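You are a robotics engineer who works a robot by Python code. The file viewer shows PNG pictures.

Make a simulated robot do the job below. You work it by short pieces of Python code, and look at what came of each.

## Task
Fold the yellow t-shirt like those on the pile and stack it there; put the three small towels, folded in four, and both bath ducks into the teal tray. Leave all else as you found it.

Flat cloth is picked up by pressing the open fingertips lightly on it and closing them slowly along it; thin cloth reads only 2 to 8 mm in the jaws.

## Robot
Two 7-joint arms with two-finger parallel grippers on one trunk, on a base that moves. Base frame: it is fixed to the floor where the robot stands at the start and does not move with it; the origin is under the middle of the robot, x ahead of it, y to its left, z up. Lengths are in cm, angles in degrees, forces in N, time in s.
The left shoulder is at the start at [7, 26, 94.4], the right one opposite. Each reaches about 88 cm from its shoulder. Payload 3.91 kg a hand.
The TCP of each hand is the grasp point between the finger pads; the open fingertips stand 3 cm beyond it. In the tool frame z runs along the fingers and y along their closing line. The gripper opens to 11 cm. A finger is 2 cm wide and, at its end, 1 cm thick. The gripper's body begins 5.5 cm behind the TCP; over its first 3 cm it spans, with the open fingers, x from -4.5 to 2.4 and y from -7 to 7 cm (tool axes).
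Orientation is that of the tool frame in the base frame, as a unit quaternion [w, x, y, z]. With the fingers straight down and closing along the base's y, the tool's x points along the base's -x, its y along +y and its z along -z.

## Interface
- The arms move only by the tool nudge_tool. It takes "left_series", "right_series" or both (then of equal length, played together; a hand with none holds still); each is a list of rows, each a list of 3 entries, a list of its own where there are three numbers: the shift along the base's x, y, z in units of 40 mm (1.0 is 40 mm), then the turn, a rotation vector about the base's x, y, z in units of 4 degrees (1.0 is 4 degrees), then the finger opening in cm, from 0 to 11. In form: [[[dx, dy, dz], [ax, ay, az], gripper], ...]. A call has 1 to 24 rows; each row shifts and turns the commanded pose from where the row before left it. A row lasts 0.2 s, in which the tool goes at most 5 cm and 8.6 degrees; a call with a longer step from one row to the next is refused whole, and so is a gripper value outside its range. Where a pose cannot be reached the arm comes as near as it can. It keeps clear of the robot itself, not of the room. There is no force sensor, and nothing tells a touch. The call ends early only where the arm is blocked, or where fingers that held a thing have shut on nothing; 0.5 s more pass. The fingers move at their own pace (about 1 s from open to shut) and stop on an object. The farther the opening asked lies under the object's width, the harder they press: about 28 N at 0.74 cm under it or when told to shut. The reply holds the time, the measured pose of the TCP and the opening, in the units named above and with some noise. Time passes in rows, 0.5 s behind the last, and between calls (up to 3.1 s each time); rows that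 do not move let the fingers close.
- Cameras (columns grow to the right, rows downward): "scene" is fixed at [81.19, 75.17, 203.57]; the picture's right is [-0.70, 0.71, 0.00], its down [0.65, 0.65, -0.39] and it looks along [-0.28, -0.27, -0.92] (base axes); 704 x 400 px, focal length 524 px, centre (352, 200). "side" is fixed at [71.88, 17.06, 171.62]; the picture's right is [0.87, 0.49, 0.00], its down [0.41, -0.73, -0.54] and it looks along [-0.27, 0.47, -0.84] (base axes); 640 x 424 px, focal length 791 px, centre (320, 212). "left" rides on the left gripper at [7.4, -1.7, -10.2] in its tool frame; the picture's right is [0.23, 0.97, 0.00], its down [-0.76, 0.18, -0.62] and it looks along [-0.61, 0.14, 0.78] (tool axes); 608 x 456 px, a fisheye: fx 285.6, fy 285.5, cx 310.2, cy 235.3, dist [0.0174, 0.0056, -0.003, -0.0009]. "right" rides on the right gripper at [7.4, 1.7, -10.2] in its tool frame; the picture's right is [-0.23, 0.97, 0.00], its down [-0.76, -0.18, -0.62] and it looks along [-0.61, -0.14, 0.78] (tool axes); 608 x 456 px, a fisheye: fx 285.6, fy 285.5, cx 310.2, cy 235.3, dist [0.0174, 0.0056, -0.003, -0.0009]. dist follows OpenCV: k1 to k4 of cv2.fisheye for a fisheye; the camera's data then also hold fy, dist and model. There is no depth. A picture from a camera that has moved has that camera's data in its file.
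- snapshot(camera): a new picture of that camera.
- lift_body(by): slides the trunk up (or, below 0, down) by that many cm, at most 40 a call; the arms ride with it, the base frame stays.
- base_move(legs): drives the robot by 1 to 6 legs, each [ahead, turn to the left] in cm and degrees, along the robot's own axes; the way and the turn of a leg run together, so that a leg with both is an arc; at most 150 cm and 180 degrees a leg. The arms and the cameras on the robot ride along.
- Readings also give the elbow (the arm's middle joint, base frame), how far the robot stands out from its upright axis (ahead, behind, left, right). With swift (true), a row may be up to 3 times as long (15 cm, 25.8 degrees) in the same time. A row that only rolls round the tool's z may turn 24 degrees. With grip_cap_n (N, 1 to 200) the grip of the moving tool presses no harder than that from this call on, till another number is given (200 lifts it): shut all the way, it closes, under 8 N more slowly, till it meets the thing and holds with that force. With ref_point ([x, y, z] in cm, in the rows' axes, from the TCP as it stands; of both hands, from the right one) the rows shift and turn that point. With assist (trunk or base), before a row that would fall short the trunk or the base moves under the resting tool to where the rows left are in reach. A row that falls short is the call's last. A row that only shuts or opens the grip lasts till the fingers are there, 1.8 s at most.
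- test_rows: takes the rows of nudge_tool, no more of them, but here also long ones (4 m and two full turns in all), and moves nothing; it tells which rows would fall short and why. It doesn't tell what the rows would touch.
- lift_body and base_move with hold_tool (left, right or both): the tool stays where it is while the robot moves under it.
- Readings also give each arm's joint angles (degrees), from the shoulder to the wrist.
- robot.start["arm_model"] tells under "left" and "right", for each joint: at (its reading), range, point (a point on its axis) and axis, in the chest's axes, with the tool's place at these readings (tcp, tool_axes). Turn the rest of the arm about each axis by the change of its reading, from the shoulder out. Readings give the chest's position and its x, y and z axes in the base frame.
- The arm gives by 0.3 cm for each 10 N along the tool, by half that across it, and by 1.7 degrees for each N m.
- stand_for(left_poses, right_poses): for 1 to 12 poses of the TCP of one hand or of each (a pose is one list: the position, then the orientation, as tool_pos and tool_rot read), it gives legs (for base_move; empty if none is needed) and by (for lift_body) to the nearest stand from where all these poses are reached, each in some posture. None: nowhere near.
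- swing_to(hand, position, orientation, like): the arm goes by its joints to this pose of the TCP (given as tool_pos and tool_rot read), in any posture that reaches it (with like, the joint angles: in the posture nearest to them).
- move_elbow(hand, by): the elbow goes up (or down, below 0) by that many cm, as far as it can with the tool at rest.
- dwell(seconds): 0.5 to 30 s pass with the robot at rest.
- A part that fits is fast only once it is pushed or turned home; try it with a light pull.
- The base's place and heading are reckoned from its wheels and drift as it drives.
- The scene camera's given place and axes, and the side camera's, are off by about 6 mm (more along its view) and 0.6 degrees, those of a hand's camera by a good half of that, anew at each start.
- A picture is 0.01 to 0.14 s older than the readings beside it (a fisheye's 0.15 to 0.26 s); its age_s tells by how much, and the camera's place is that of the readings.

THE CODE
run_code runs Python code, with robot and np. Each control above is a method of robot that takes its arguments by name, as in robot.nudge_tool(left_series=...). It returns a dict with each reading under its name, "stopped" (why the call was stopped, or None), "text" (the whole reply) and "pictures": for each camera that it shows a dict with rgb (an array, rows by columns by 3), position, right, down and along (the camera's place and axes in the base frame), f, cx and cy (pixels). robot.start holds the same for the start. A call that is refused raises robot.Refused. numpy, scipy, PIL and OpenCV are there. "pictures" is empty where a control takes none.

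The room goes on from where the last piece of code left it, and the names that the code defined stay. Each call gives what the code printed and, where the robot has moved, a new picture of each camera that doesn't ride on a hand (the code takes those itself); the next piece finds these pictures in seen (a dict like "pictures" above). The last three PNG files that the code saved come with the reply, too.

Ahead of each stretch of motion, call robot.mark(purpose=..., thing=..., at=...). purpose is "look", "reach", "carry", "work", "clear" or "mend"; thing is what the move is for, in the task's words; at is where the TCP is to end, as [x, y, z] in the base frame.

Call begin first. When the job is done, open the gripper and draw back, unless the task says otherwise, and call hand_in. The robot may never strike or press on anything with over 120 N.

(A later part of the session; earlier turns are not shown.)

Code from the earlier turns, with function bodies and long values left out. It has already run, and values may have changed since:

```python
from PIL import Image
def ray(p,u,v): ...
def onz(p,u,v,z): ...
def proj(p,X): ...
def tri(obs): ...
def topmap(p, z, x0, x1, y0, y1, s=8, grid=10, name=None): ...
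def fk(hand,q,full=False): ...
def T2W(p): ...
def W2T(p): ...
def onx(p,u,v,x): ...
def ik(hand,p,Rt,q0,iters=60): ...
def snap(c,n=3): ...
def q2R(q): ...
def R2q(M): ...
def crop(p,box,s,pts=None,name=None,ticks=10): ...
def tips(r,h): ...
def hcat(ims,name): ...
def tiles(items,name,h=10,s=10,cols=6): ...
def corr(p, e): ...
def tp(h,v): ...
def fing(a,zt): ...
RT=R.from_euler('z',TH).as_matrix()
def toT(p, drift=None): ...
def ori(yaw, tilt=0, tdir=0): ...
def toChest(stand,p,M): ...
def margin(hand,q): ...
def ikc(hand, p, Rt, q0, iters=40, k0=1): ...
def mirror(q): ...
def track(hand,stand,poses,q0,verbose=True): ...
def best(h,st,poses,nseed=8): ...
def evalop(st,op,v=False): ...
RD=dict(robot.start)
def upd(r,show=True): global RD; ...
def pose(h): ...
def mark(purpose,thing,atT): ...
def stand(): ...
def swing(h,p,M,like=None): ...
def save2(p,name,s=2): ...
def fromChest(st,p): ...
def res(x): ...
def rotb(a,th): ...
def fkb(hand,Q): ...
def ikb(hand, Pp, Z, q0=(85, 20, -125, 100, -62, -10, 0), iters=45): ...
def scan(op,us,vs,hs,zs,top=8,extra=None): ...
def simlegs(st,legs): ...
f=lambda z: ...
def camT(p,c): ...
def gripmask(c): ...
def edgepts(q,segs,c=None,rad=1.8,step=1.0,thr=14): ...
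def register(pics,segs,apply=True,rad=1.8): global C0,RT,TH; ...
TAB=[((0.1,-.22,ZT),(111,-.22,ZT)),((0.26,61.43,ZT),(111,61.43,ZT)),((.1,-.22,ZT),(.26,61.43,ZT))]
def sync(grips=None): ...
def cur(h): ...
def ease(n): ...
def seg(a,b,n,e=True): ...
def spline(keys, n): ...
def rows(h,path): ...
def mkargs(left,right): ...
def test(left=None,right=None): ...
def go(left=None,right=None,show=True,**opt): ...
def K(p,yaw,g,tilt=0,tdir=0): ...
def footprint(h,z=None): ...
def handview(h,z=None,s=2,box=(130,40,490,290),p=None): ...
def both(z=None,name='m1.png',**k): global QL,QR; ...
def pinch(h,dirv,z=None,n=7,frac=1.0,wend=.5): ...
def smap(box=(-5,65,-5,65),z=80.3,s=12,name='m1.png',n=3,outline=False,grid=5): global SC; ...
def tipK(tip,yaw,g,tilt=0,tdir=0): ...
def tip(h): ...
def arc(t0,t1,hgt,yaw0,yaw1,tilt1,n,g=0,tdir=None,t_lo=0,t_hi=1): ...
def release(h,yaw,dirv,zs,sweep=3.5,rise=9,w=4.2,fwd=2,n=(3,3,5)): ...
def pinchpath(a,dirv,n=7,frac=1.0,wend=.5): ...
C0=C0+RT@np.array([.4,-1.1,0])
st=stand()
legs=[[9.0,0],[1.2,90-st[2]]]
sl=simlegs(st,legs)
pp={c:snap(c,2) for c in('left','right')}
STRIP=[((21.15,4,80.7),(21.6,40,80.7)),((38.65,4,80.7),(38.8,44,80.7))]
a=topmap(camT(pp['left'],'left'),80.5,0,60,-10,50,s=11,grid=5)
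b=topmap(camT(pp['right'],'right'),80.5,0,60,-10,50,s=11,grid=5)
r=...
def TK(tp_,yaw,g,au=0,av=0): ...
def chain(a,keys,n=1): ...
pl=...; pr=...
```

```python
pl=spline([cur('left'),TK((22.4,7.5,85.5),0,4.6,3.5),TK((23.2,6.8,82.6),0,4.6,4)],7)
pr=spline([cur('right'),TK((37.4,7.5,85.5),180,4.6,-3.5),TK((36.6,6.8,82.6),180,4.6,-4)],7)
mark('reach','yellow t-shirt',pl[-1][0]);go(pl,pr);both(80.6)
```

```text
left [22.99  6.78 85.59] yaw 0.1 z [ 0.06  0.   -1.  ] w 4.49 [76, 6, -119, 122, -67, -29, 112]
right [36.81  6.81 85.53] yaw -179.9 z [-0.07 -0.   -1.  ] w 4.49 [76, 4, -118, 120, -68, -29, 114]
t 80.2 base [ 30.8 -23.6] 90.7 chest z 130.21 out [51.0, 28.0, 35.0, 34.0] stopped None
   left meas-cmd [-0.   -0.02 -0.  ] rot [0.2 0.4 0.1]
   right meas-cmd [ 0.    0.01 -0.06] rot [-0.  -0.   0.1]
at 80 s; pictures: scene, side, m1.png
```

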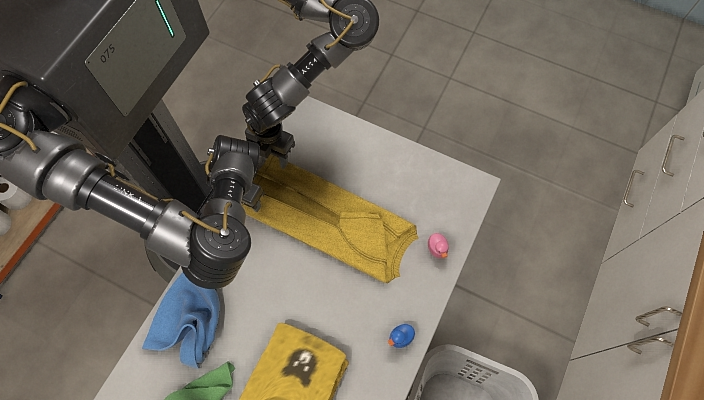

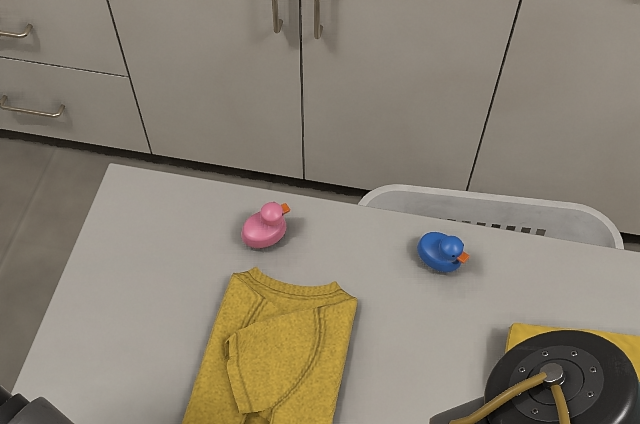

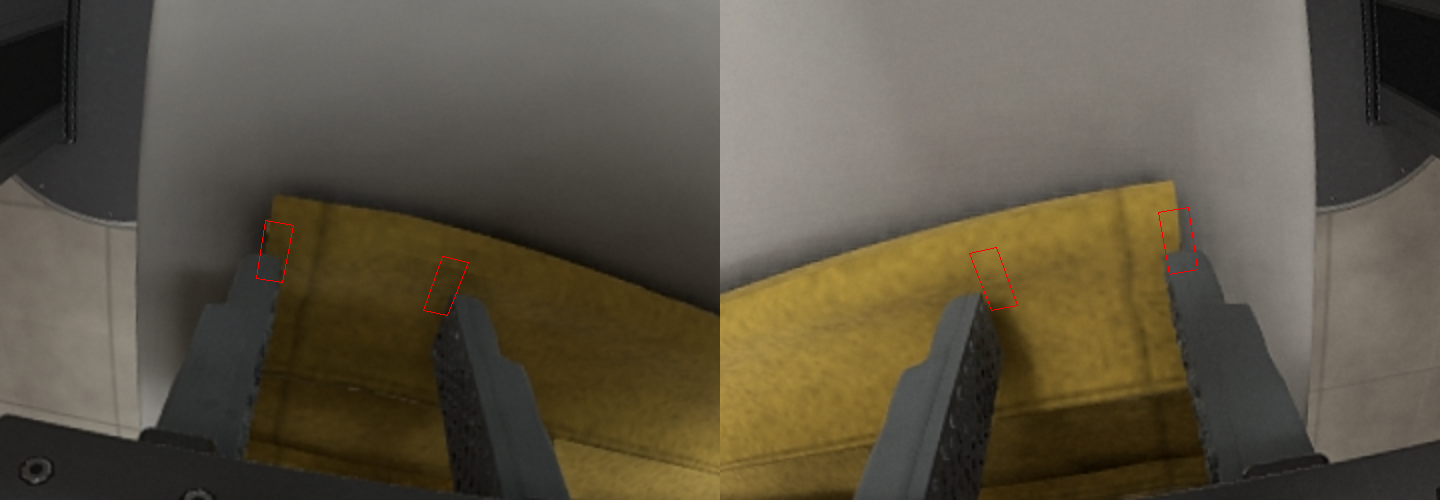

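```python
a=TK((23.2,6.9,80.05),0,4.6,4);b=TK((36.6,6.95,80.05),180,4.6,-4)
pl=seg(cur('left'),a,4)+pinchpath(a,90,wend=1.1);pr=seg(cur('right'),b,4)+pinchpath(b,90,wend=1.1)
mark('work','yellow t-shirt',pl[-1][0])
go(pl,pr);both(None,s=3,box=(200,100,430,270))
```

```text
left [23.05  8.56 83.44] yaw -0.3 z [ 0.07  0.   -1.  ] w 0.66 [74, 8, -120, 116, -63, -28, 103]
right [36.81  8.57 83.44] yaw -179.9 z [-0.07  0.01 -1.  ] w 0.73 [74, 6, -119, 114, -64, -28, 106]
t 88.0 base [ 30.8 -23.6] 90.7 chest z 130.28 out [51.0, 28.0, 36.0, 35.0] stopped None
   left meas-cmd [ 0.05 -0.09  0.4 ] rot [ 0.2  0.  -0.3]
   right meas-cmd [ 0.   -0.13  0.4 ] rot [0.4 0.1 0. ]
at 88 s; pictures: scene, side, m1.png
```

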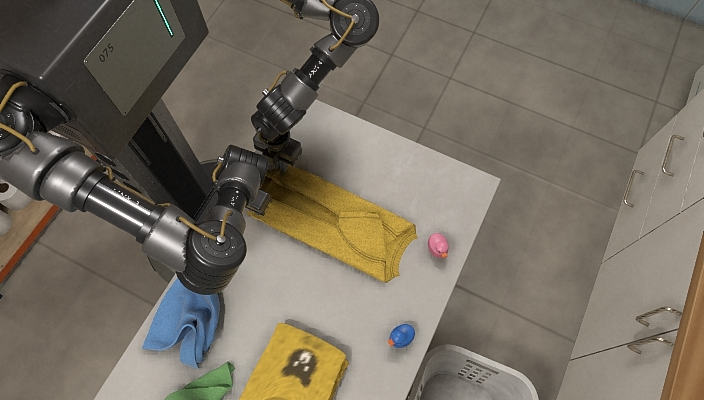

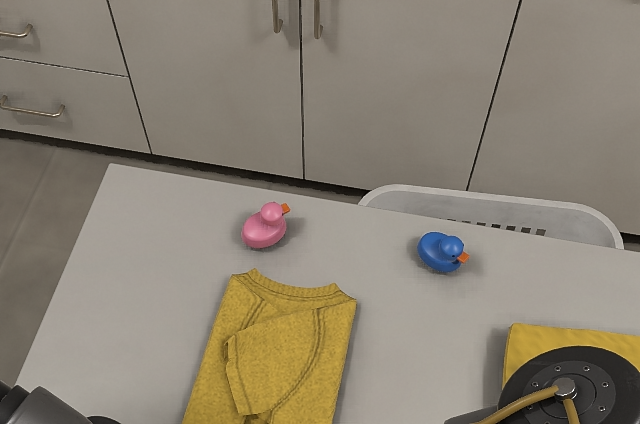

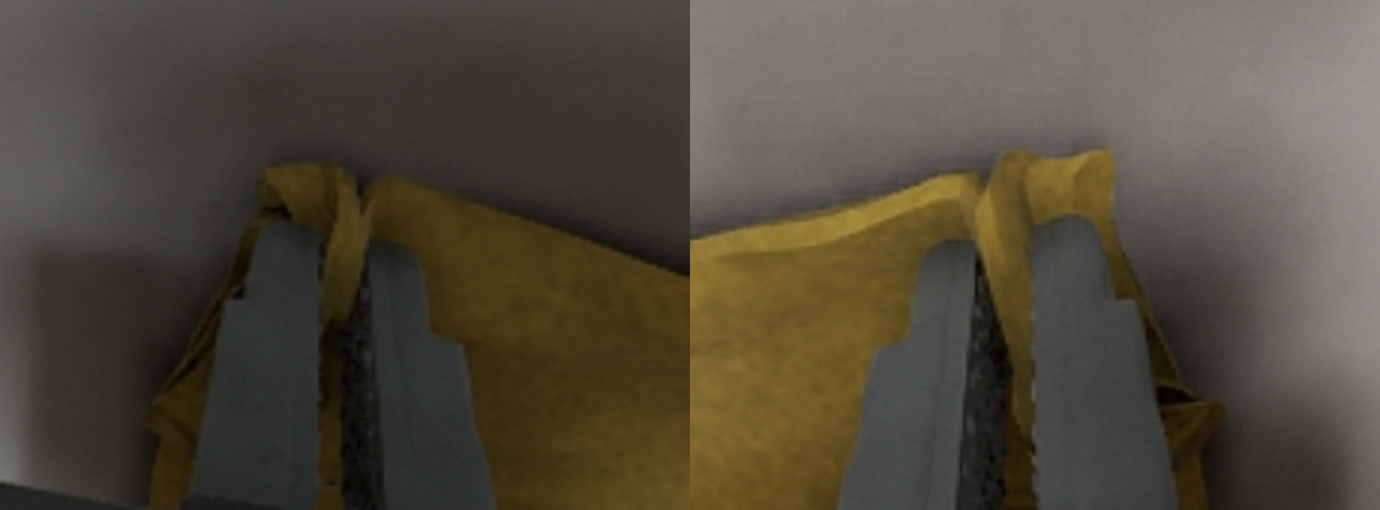

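```python
def hempath(u0,u1,yaw,lean):
    ks=[cur('left' if yaw==0 else 'right'),TK((u0,6.5,81.2),yaw,0,lean),TK((u0,3.9,82.6),yaw,0,lean,0)]
    p=spline(ks,5)
    for t in ease(18):
        s=.5*(1-np.cos(np.pi*t))*.7+.3*t
        p.append(TK((u0+(u1-u0)*t,3.9+(35.6-3.9)*s,82.6+(82.7-82.6)*t+11.0*np.sin(np.pi*t)),yaw,0,lean+(1.5*np.sign(lean))*np.sin(np.pi*t),-15*t))
    return p
pl=hempath(23.2,23.6,0,4);pr=hempath(36.6,36.9,180,-4)
r=test(pl,pr)
if 'every row' in r['text']:
    mark('work','yellow t-shirt',pl[-1][0]);go(pl,pr);both(None,name='m2.png');smap(s=14)
```

```text
left_series 23 max step 3.1 cm 1.0 deg
right_series 23 max step 3.1 cm 1.0 deg
left hand would fall short: row 22 (row 22: the arm would meet the other arm; short by 0.6 cm and 0.0 degrees; another posture of the arm reaches the last pose; with assist the robot looks for a place from which the rows are in reach)
at 88 s; pictures: scene, side
```

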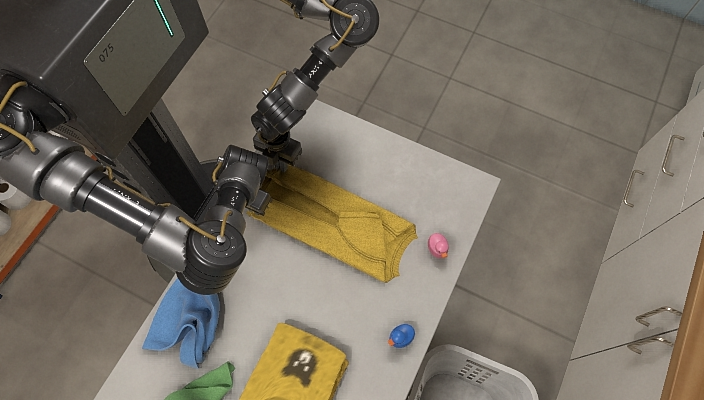

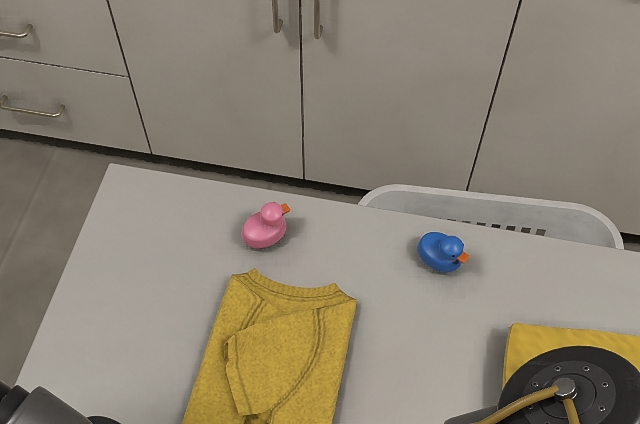

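```python
def hempath(u0,u1,yaw,lean):
    ks=[cur('left' if yaw==0 else 'right'),TK((u0,6.5,81.2),yaw,0,lean),TK((u0,3.9,82.6),yaw,0,lean,0)]
    p=spline(ks,5)
    for t in ease(18):
        s=.5*(1-np.cos(np.pi*t))*.7+.3*t
        p.append(TK((u0+(u1-u0)*t,3.9+(34.8-3.9)*s,82.6+(83.2-82.6)*t+10.5*np.sin(np.pi*t)),yaw,0,lean*(1+t),-14*t))
    return p
pl=hempath(23.2,23.6,0,4);pr=hempath(36.6,36.9,180,-4)
r=test(pl,pr)
if 'every row' in r['text']:
    mark('work','yellow t-shirt',pl[-1][0]);go(pl,pr);both(None,name='m2.png');smap(s=14)
```

```text
left_series 23 max step 3.0 cm 1.0 deg
right_series 23 max step 3.0 cm 1.0 deg
every row is in reach
left [23.24 35.6  86.11] yaw 0.9 z [ 0.14 -0.24 -0.96] w 0.59 [80, -9, -132, 33, -60, 41, 51]
right [37.41 35.51 86.09] yaw 179.2 z [-0.14 -0.24 -0.96] w 0.69 [80, -7, -128, 36, -60, 38, 52]
t 93.0 base [ 30.8 -23.6] 90.7 chest z 130.25 out [70.0, 28.0, 32.0, 32.0] stopped None
   left meas-cmd [0.06 0.08 0.03] rot [-0.2  0.  -0.1]
   right meas-cmd [ 0.1  -0.02  0.01] rot [0.1 0.2 0.2]
at 93 s; pictures: scene, side, m2.png, m1.png
```

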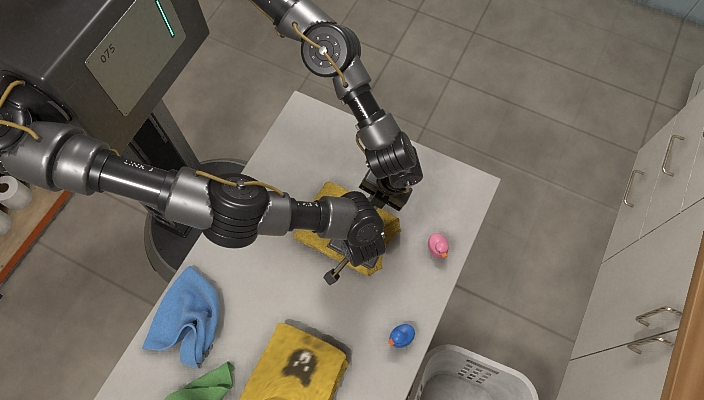

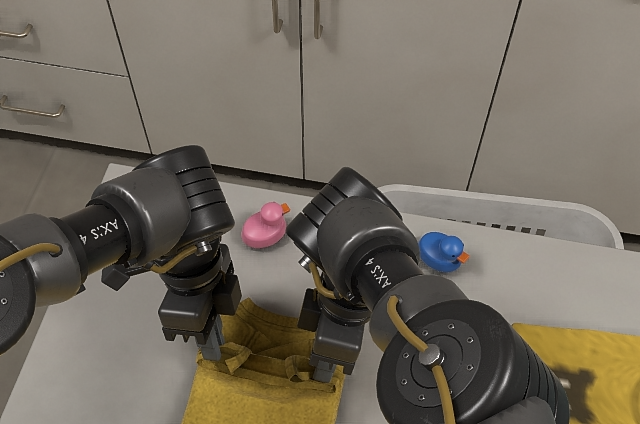

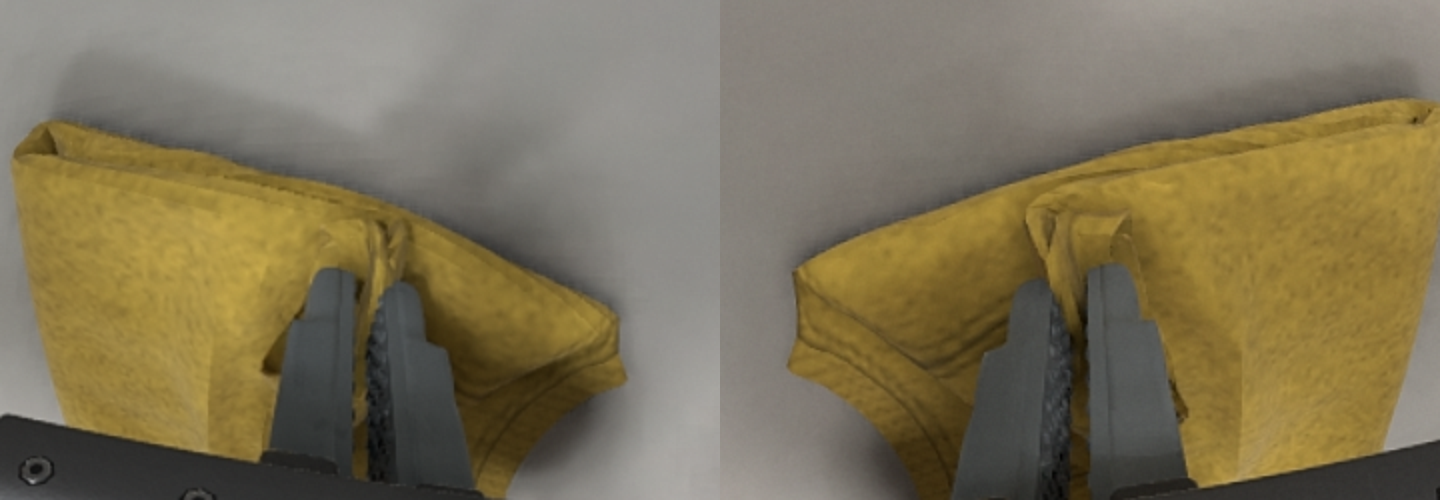

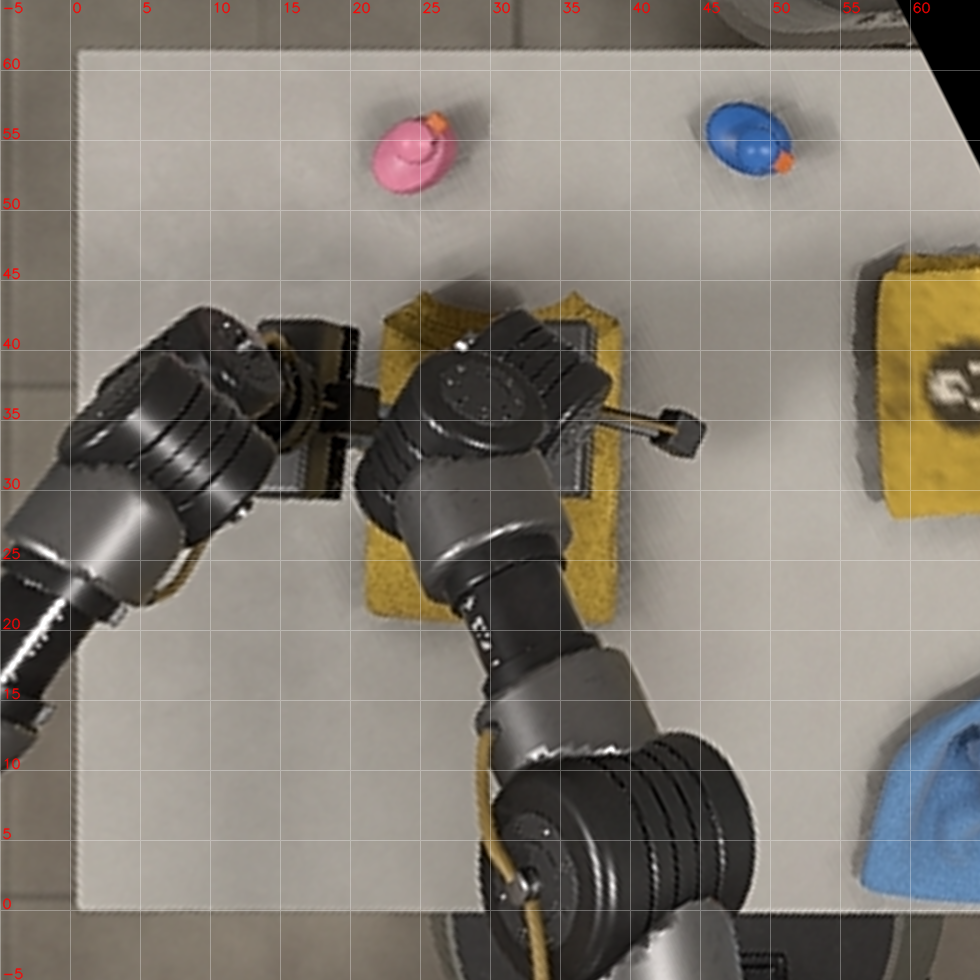

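```python
def rel2(h,u,yaw,lean):
    a=TK((u,36.6,82.5),yaw,0,lean,-8)
    return seg(cur(h),a,3)+chain(a,[TK((u,38.9,82.6),yaw,4.6,lean*.8,0),TK((u,42.4,82.8),yaw,4.6,lean*.7,7)],3)+seg(TK((u,42.4,82.8),yaw,4.6,lean*.7,7),TK((u,39,89.5),yaw,5,lean*.7,0),5)
pl=rel2('left',23.9,0,8);pr=rel2('right',37.2,180,-8)
r=test(pl,pr)
if 'every row' in r['text']:
    mark('clear','yellow t-shirt',pl[-1][0]);go(pl,pr);both(None,name='m2.png');smap(s=14)
```

```text
left_series 14 max step 1.8 cm 2.7 deg
right_series 14 max step 1.8 cm 2.7 deg
every row is in reach
left [23.61 39.04 92.49] yaw 0.1 z [ 0.09  0.   -1.  ] w 4.92 [88, -1, -119, 54, -60, 18, 60]
right [37.53 39.   92.45] yaw 179.8 z [-0.1  0.  -1. ] w 4.88 [88, 1, -118, 56, -60, 16, 61]
t 96.5 base [ 30.8 -23.6] 90.7 chest z 130.3 out [68.0, 28.0, 33.0, 33.0] stopped None
   left meas-cmd [0.01 0.04 0.  ] rot [0.  0.2 0.1]
   right meas-cmd [ 0.04  0.   -0.04] rot [ 0.2  0.1 -0.2]
at 97 s; pictures: scene, side, m2.png, m1.png
```

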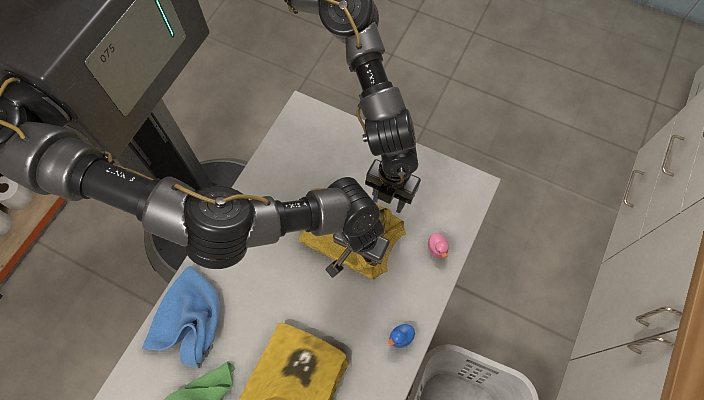

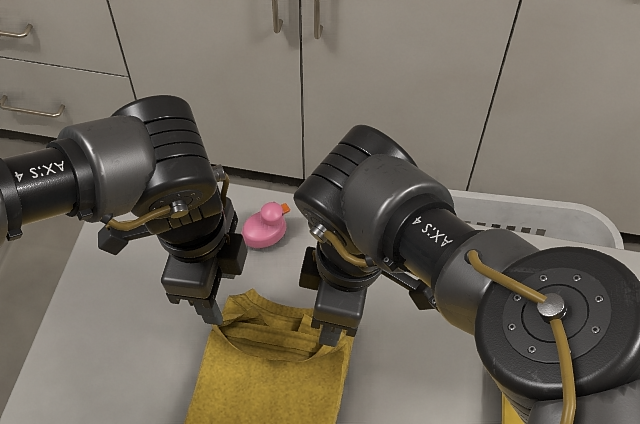

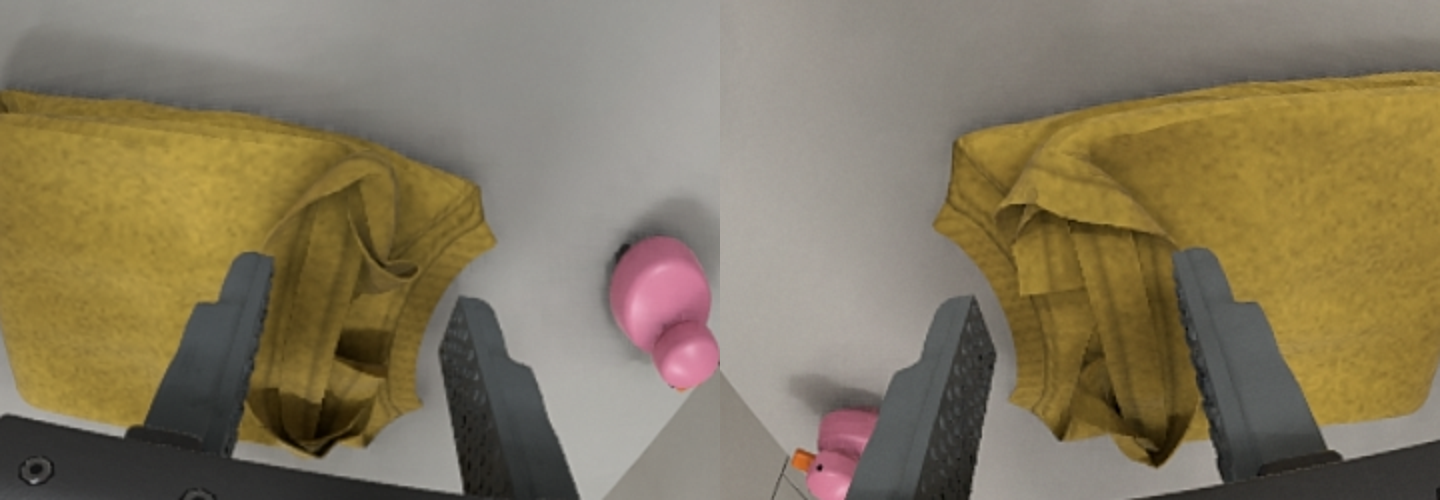

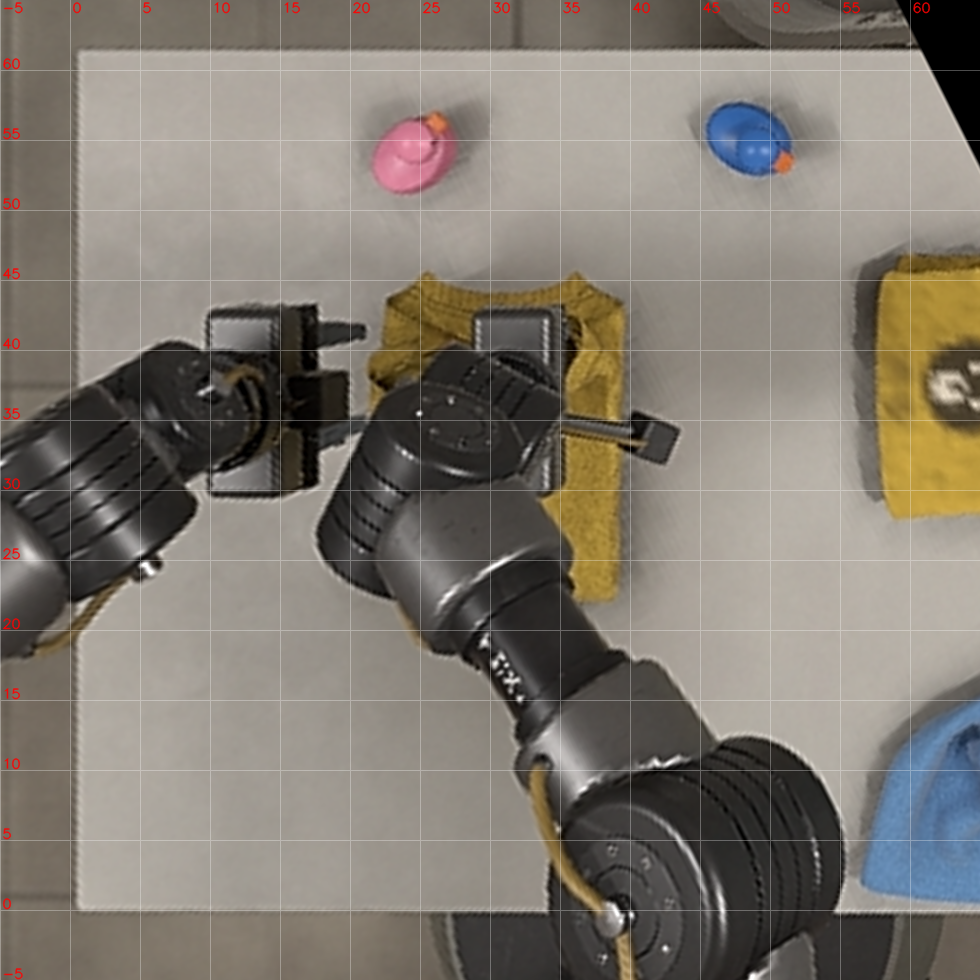

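```python
SD=camT(snap('side'),'side');crop(SD,(180,270,380,410),6,name='m1.png')
both(None,s=3,box=(200,70,430,280),name='m2.png')
a=topmap(QL,83,18,43,18,48,s=20,grid=5);b=topmap(QR,83,18,43,18,48,s=20,grid=5);c=topmap(SD,83,18,43,18,48,s=20,grid=5)
Image.fromarray(np.hstack([a,b,c])).save('m3.png')
```

```text
at 97 s; pictures: m1.png, m2.png, m3.png
```

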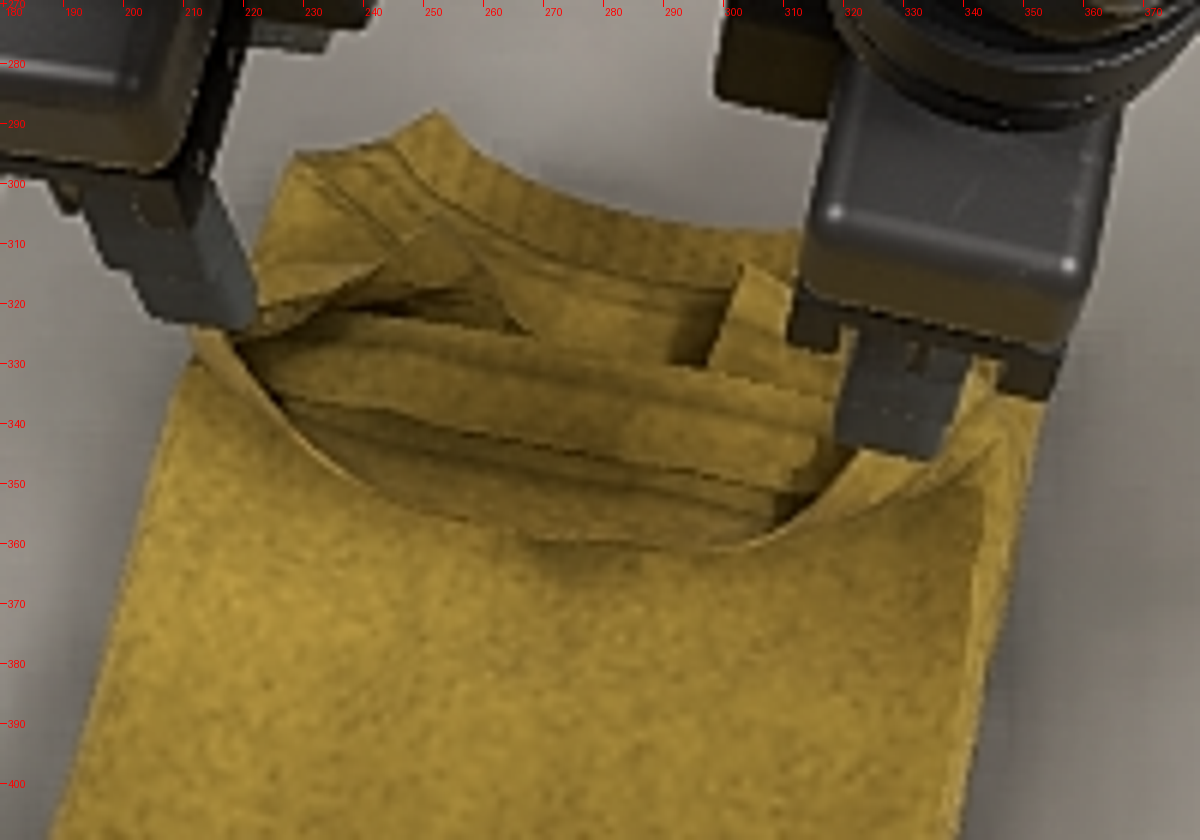

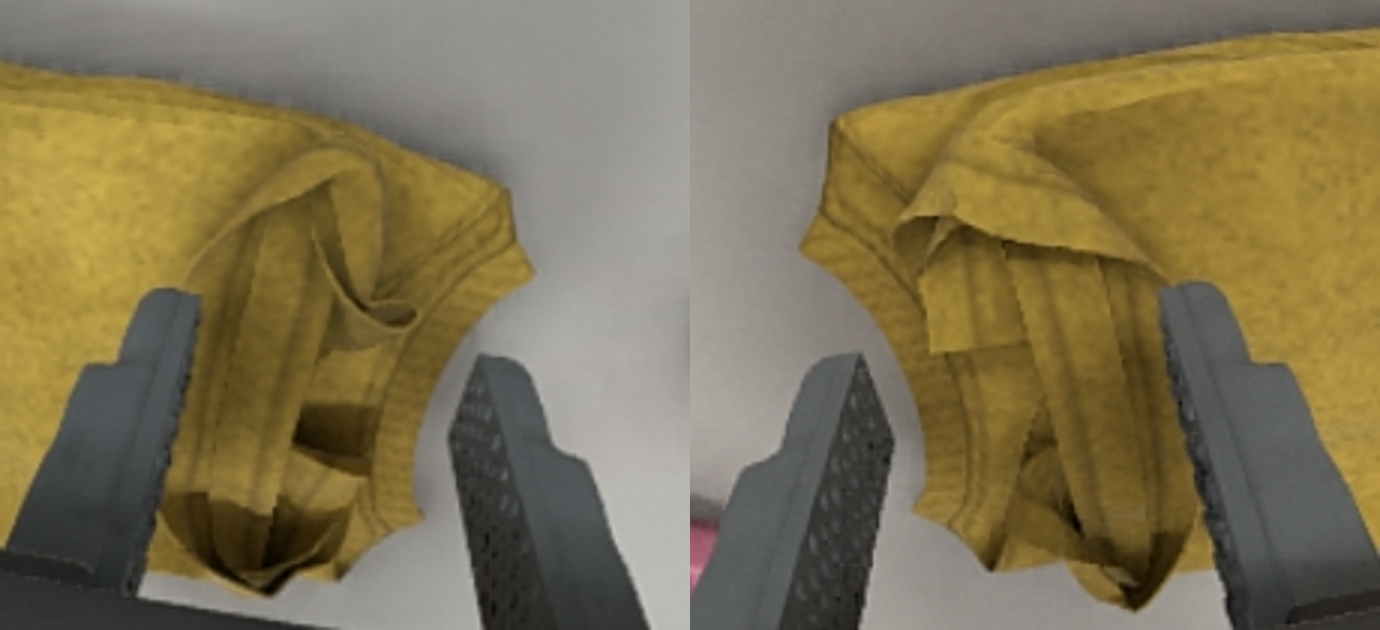

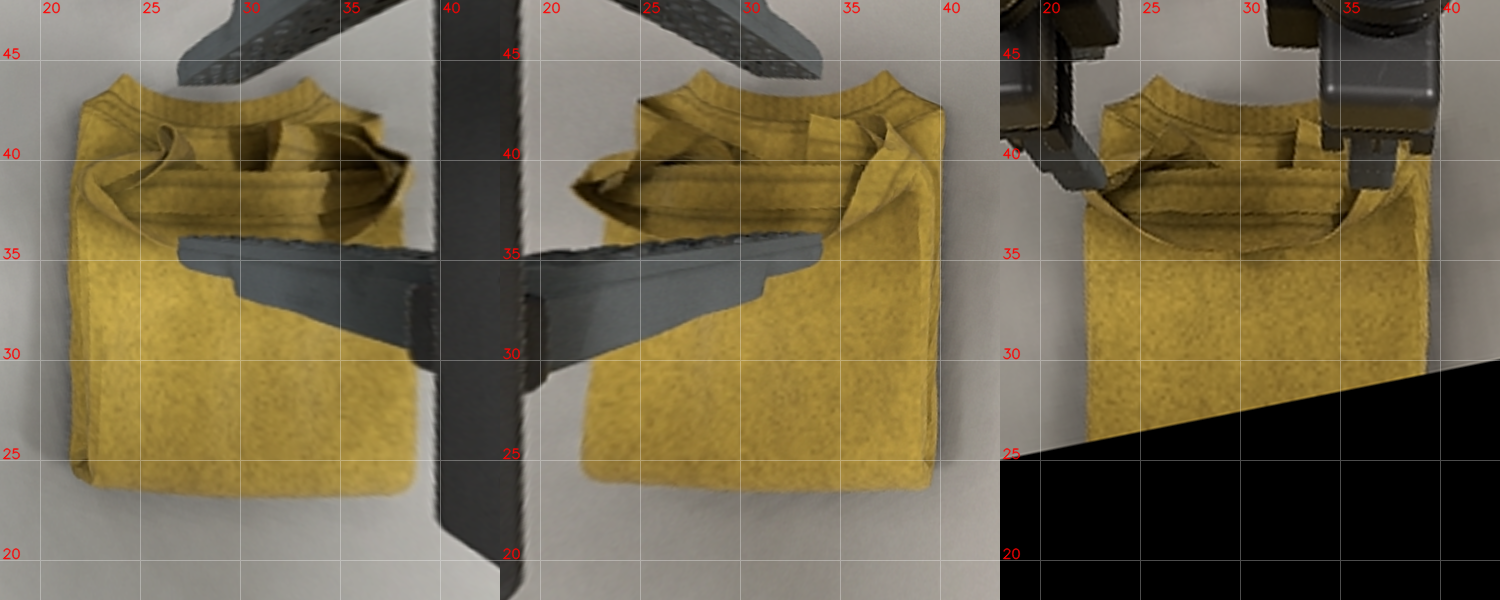

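```python
def FK_(padpt,side,yaw,w,au,av,axis=(0,1,0)):
    # pose from the pad-edge point of one finger; side=+1: the other finger lies toward +axis
    M=TK((0,0,0),yaw,w,au,av)[1];y=M[:,1]*np.sign(M[:,1]@np.array(axis,float))
    return TK(np.array(padpt,float)+side*y*w/2,yaw,w,au,av)
def brush(h,u,yaw,lean):
    a=FK_((u,32.2,81.35),1,yaw,1.2,lean,6)
    p=spline([cur(h),FK_((u-np.sign(lean)*.4,33,86),1,yaw,1.5,lean,4),a],7)
    p+=[FK_((u,32.2,81.35),1,yaw,w,lean,6) for w in np.linspace(1.2,10.2,10)[1:]]
    p+=seg(p[-1],TK((u-np.sign(lean)*1.8,39.5,89.5),yaw,10.2,lean*.6,0),5)
    return p
pl=brush('left',26.2,0,14);pr=brush('right',35.3,180,-14)
r=test(pl,pr)
if 'every row' in r['text']:
    mark('mend','yellow t-shirt',pl[-1][0]);go(pl,pr);both(None,s=3,box=(200,70,430,280),name='m2.png');crop(snap('side'),(180,270,380,410),6,name='m1.png')
```

```text
left_series 21 max step 2.0 cm 2.7 deg
right_series 21 max step 2.0 cm 2.7 deg
every row is in reach
left [24.02 39.54 92.5 ] yaw 0.1 z [ 0.15 -0.   -0.99] w 10.2 [87, 0, -117, 52, -59, 18, 57]
right [37.55 39.43 92.47] yaw 179.9 z [-0.15  0.   -0.99] w 10.16 [87, 3, -116, 55, -60, 16, 58]
t 101.2 base [ 30.8 -23.7] 90.7 chest z 130.29 out [70.0, 28.0, 33.0, 33.0] stopped None
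   left meas-cmd [0.06 0.04 0.03] rot [-0.  -0.1  0.1]
   right meas-cmd [ 0.01 -0.07  0.  ] rot [ 0.   0.1 -0.2]
at 101 s; pictures: scene, side, m2.png, m1.png
```

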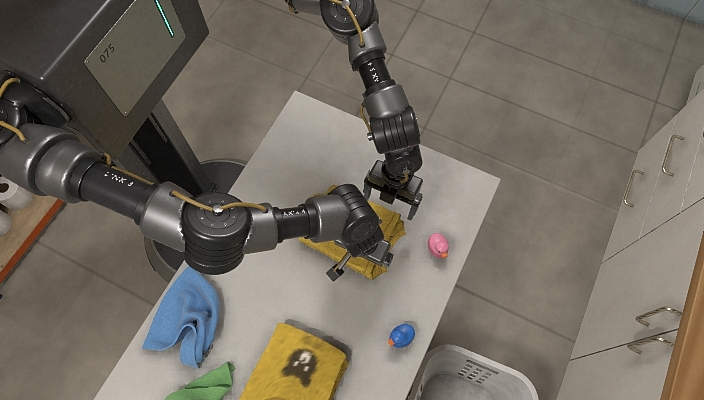

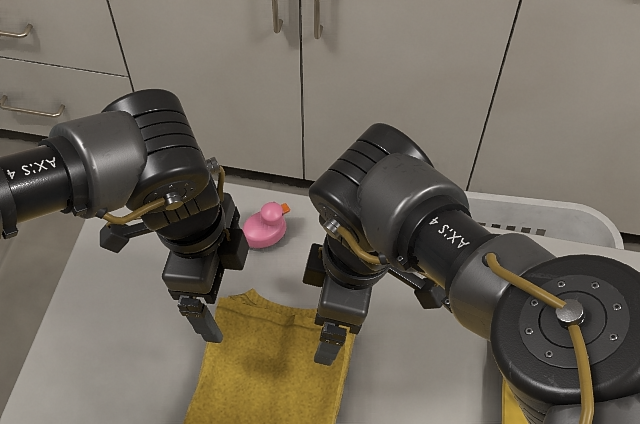

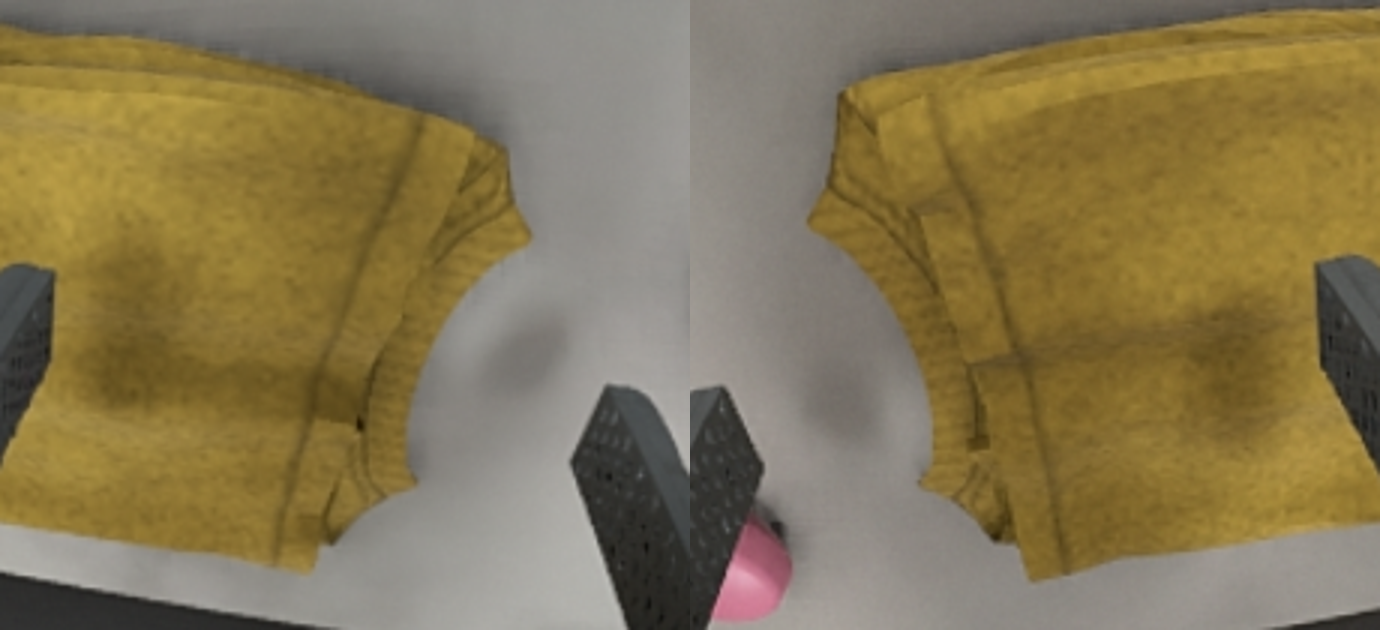

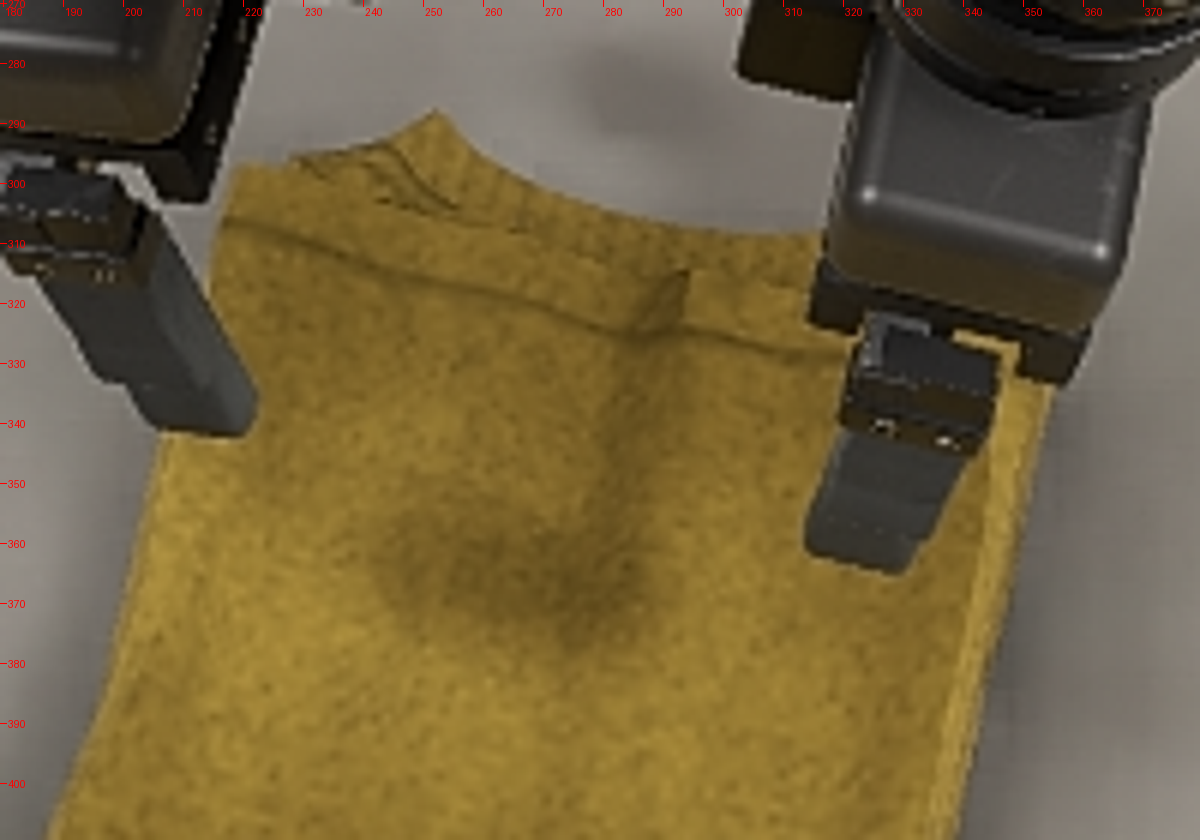

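```python
def P4_(p,au,av): 
    M=TK(p,0,0,au,av);return (M[0],0,np.hypot(au,av),np.degrees(np.arctan2(av,au)))
lay=[('left',[P4_((60,31.3,103),0,6),P4_((68,31.3,98),-6,6),P4_((73.6,31.3,86.5),-12,6),P4_((77,31.3,86.5),5,6)]),
     ('right',[P4_((60,44.3,103),0,-6),P4_((68,44.3,98),-6,-6),P4_((73.6,44.3,86.5),-12,-6),P4_((77,44.3,86.5),5,-6)])]
scan(lay,np.arange(40,125,2),np.arange(-24,-6,2),np.arange(60,150,5),np.arange(118,143,3),12);
print('end only');scan([(h,p[2:]) for h,p in lay],np.arange(40,125,2),np.arange(-24,-6,2),np.arange(60,150,5),np.arange(118,143,3),6);
pk=[('left',[P4_((24.3,40,80.8),5,-20),P4_((24.3,33,100),5,0)]),('right',[P4_((37.2,40,80.8),-5,-20),P4_((37.2,33,100),-5,0)])]
print('pick');scan(pk,[30.7],np.arange(-22,-12,1),[90],np.arange(118,143,3),8);
```

```text
[ 74. -10. 100. 142.] 3.9
   [ 74. -10. 100. 139.] 3.7
   [ 74. -10. 100. 136.] 3.5
   [ 74. -10. 100. 118.] 3.5
   [ 74. -12. 100. 118.] 3.5
   [ 72. -10.  95. 127.] 3.3
   [ 72. -10.  95. 130.] 3.3
   [ 74. -10. 100. 133.] 3.2
   [ 72. -10.  95. 133.] 3.2
   [ 74. -12. 100. 121.] 3.1
   [ 74. -10. 100. 121.] 3.1
   [ 72. -10.  95. 124.] 3.1
end only
   [ 78. -14.  95. 118.] 14.0
   [ 82. -16. 100. 118.] 14.0
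   [ 86. -16. 105. 118.] 13.9
   [ 82. -16. 100. 121.] 13.7
   [ 78. -14.  95. 121.] 13.6
   [ 86. -16. 105. 121.] 13.6
pick
   [ 30.7 -15.   90.  118. ] 20.3
   [ 30.7 -15.   90.  121. ] 19.6
   [ 30.7 -15.   90.  124. ] 18.7
   [ 30.7 -16.   90.  118. ] 18.6
   [ 30.7 -16.   90.  121. ] 17.6
   [ 30.7 -17.   90.  118. ] 17.0
   [ 30.7 -15.   90.  127. ] 16.2
   [ 30.7 -16.   90.  124. ] 16.1
at 101 s; pictures: none, as the robot has not moved
```

```python
mark('reach','yellow t-shirt',pose('left')[0])
upd(robot.base_move(legs=[[8,0]],hold_tool='both'));sync()
pp={c:snap(c,2) for c in('left','right')}
register(pp,TAB,apply=False,rad=1.5)
QL,QR=camT(pp['left'],'left'),camT(pp['right'],'right');SD=camT(snap('side'),'side');SC=camT(snap('scene'),'scene')
ims=[topmap(q,80.4,18,43,28,50,s=20,grid=5) for q in(QL,QR,SD,SC)]
Image.fromarray(np.vstack([np.hstack(ims[:2]),np.hstack(ims[2:])])).save('m1.png')
```

```text
left [24.04 39.6  92.53] yaw 0.1 z [ 0.15 -0.   -0.99] w 10.2 [88, 10, -112, 81, -60, 4, 72]
right [37.56 39.54 92.45] yaw 179.9 z [-0.15  0.   -0.99] w 10.16 [88, 11, -112, 83, -60, 3, 73]
t 103.6 base [ 30.8 -15.7] 90.6 chest z 130.2 out [62.0, 28.0, 37.0, 38.0] stopped None
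left 51; right 49; shift [ 0.29  0.11 -0.57] inl 67 100 rms 0.088 nx 1 ny 66
at 104 s; pictures: scene, side, m1.png
```

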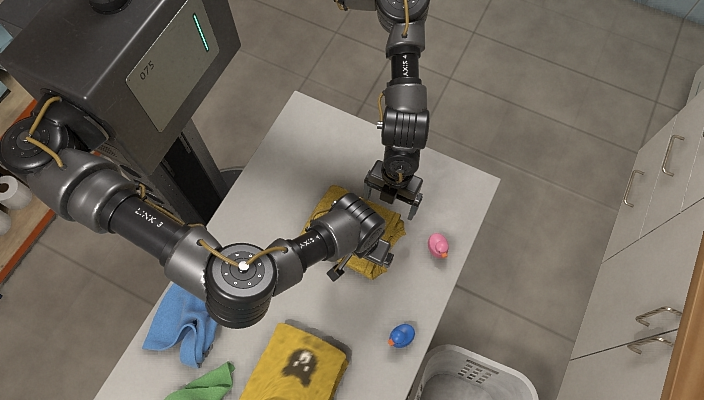

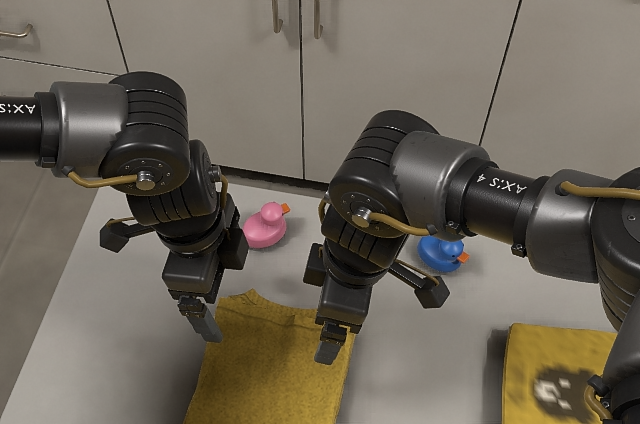

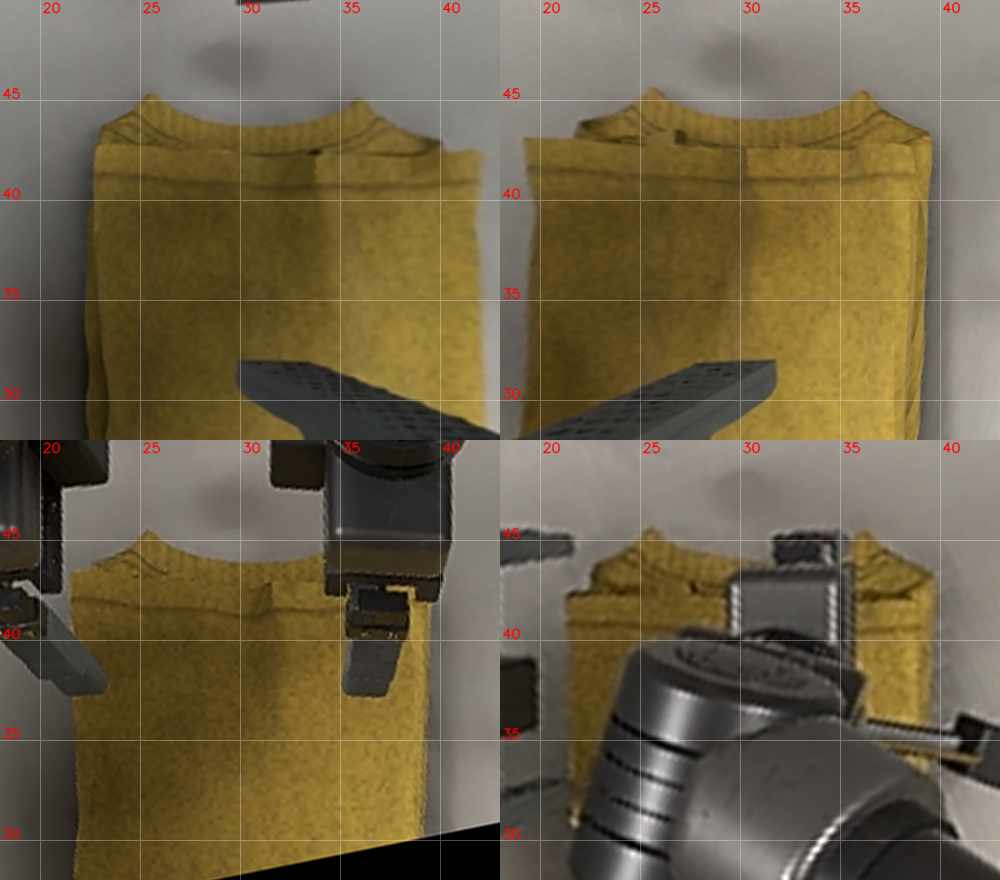

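```python
def stackpinch(u,yaw,lean,vA=39.0,zB=79.97,dz=.76,w0=4.7,w1=1.4,n=8,thmax=21):
    def P_(w,g=None):
        th=min(np.degrees(np.arcsin(dz/(w+.85))),thmax);zA=zB+(w+.85)*np.sin(np.radians(th))
        k=FK_((u,vA,zA),1,yaw,w,lean,-th);return (k[0],k[1],w if g is None else g)
    ws=np.linspace(w0,w1,n+1)
    return P_(w0),[P_(ws[i],ws[i-1]) for i in range(1,n+1)]+[P_(w1),P_(w1,0)]
aL,cL=stackpinch(24.6,0,7);aR,cR=stackpinch(37.3,180,-7)
up=lambda k,d:(k[0]+[0,0,d],k[1],k[2])
pl=spline([cur('left'),up(aL,3.6)],5);pr=spline([cur('right'),up(aR,3.6)],5)
test(pl+seg(pl[-1],aL,3)+cL,pr+seg(pr[-1],aR,3)+cR);
```

```text
left_series 18 max step 1.5 cm 3.2 deg
right_series 18 max step 1.5 cm 3.2 deg
every row is in reach
at 104 s; pictures: scene, side
```

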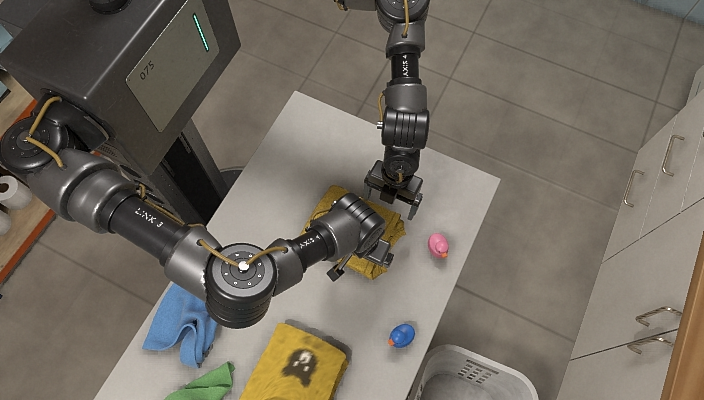

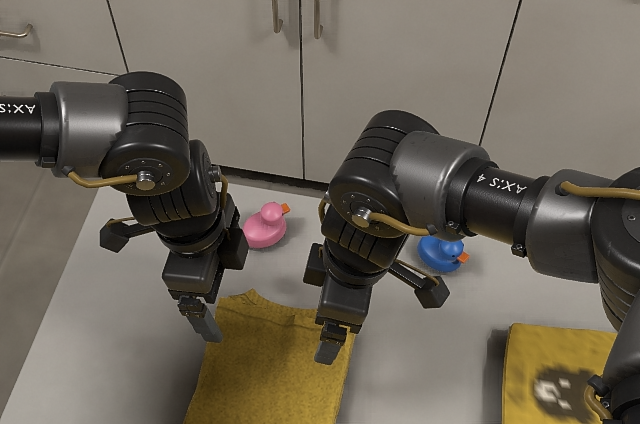

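```python
pl=spline([cur('left'),up(aL,3.6),aL],9);pr=spline([cur('right'),up(aR,3.6),aR],9)
mark('reach','yellow t-shirt',pl[-1][0]);go(pl,pr);both(None,s=3,box=(200,100,430,270))
```

```text
left [24.29 41.74 83.6 ] yaw 0.6 z [ 0.12 -0.13 -0.98] w 4.69 [78, -2, -120, 49, -58, 20, 57]
right [37.65 41.74 83.6 ] yaw 179.3 z [-0.12 -0.13 -0.98] w 4.72 [78, 0, -119, 52, -58, 18, 58]
t 105.8 base [ 30.8 -15.7] 90.6 chest z 130.22 out [66.0, 28.0, 32.0, 33.0] stopped None
   left meas-cmd [ 0.03 -0.    0.24] rot [ 0.3 -0.1  0.1]
   right meas-cmd [0.01 0.01 0.24] rot [ 0.1  0.  -0.2]
at 106 s; pictures: scene, side, m1.png
```

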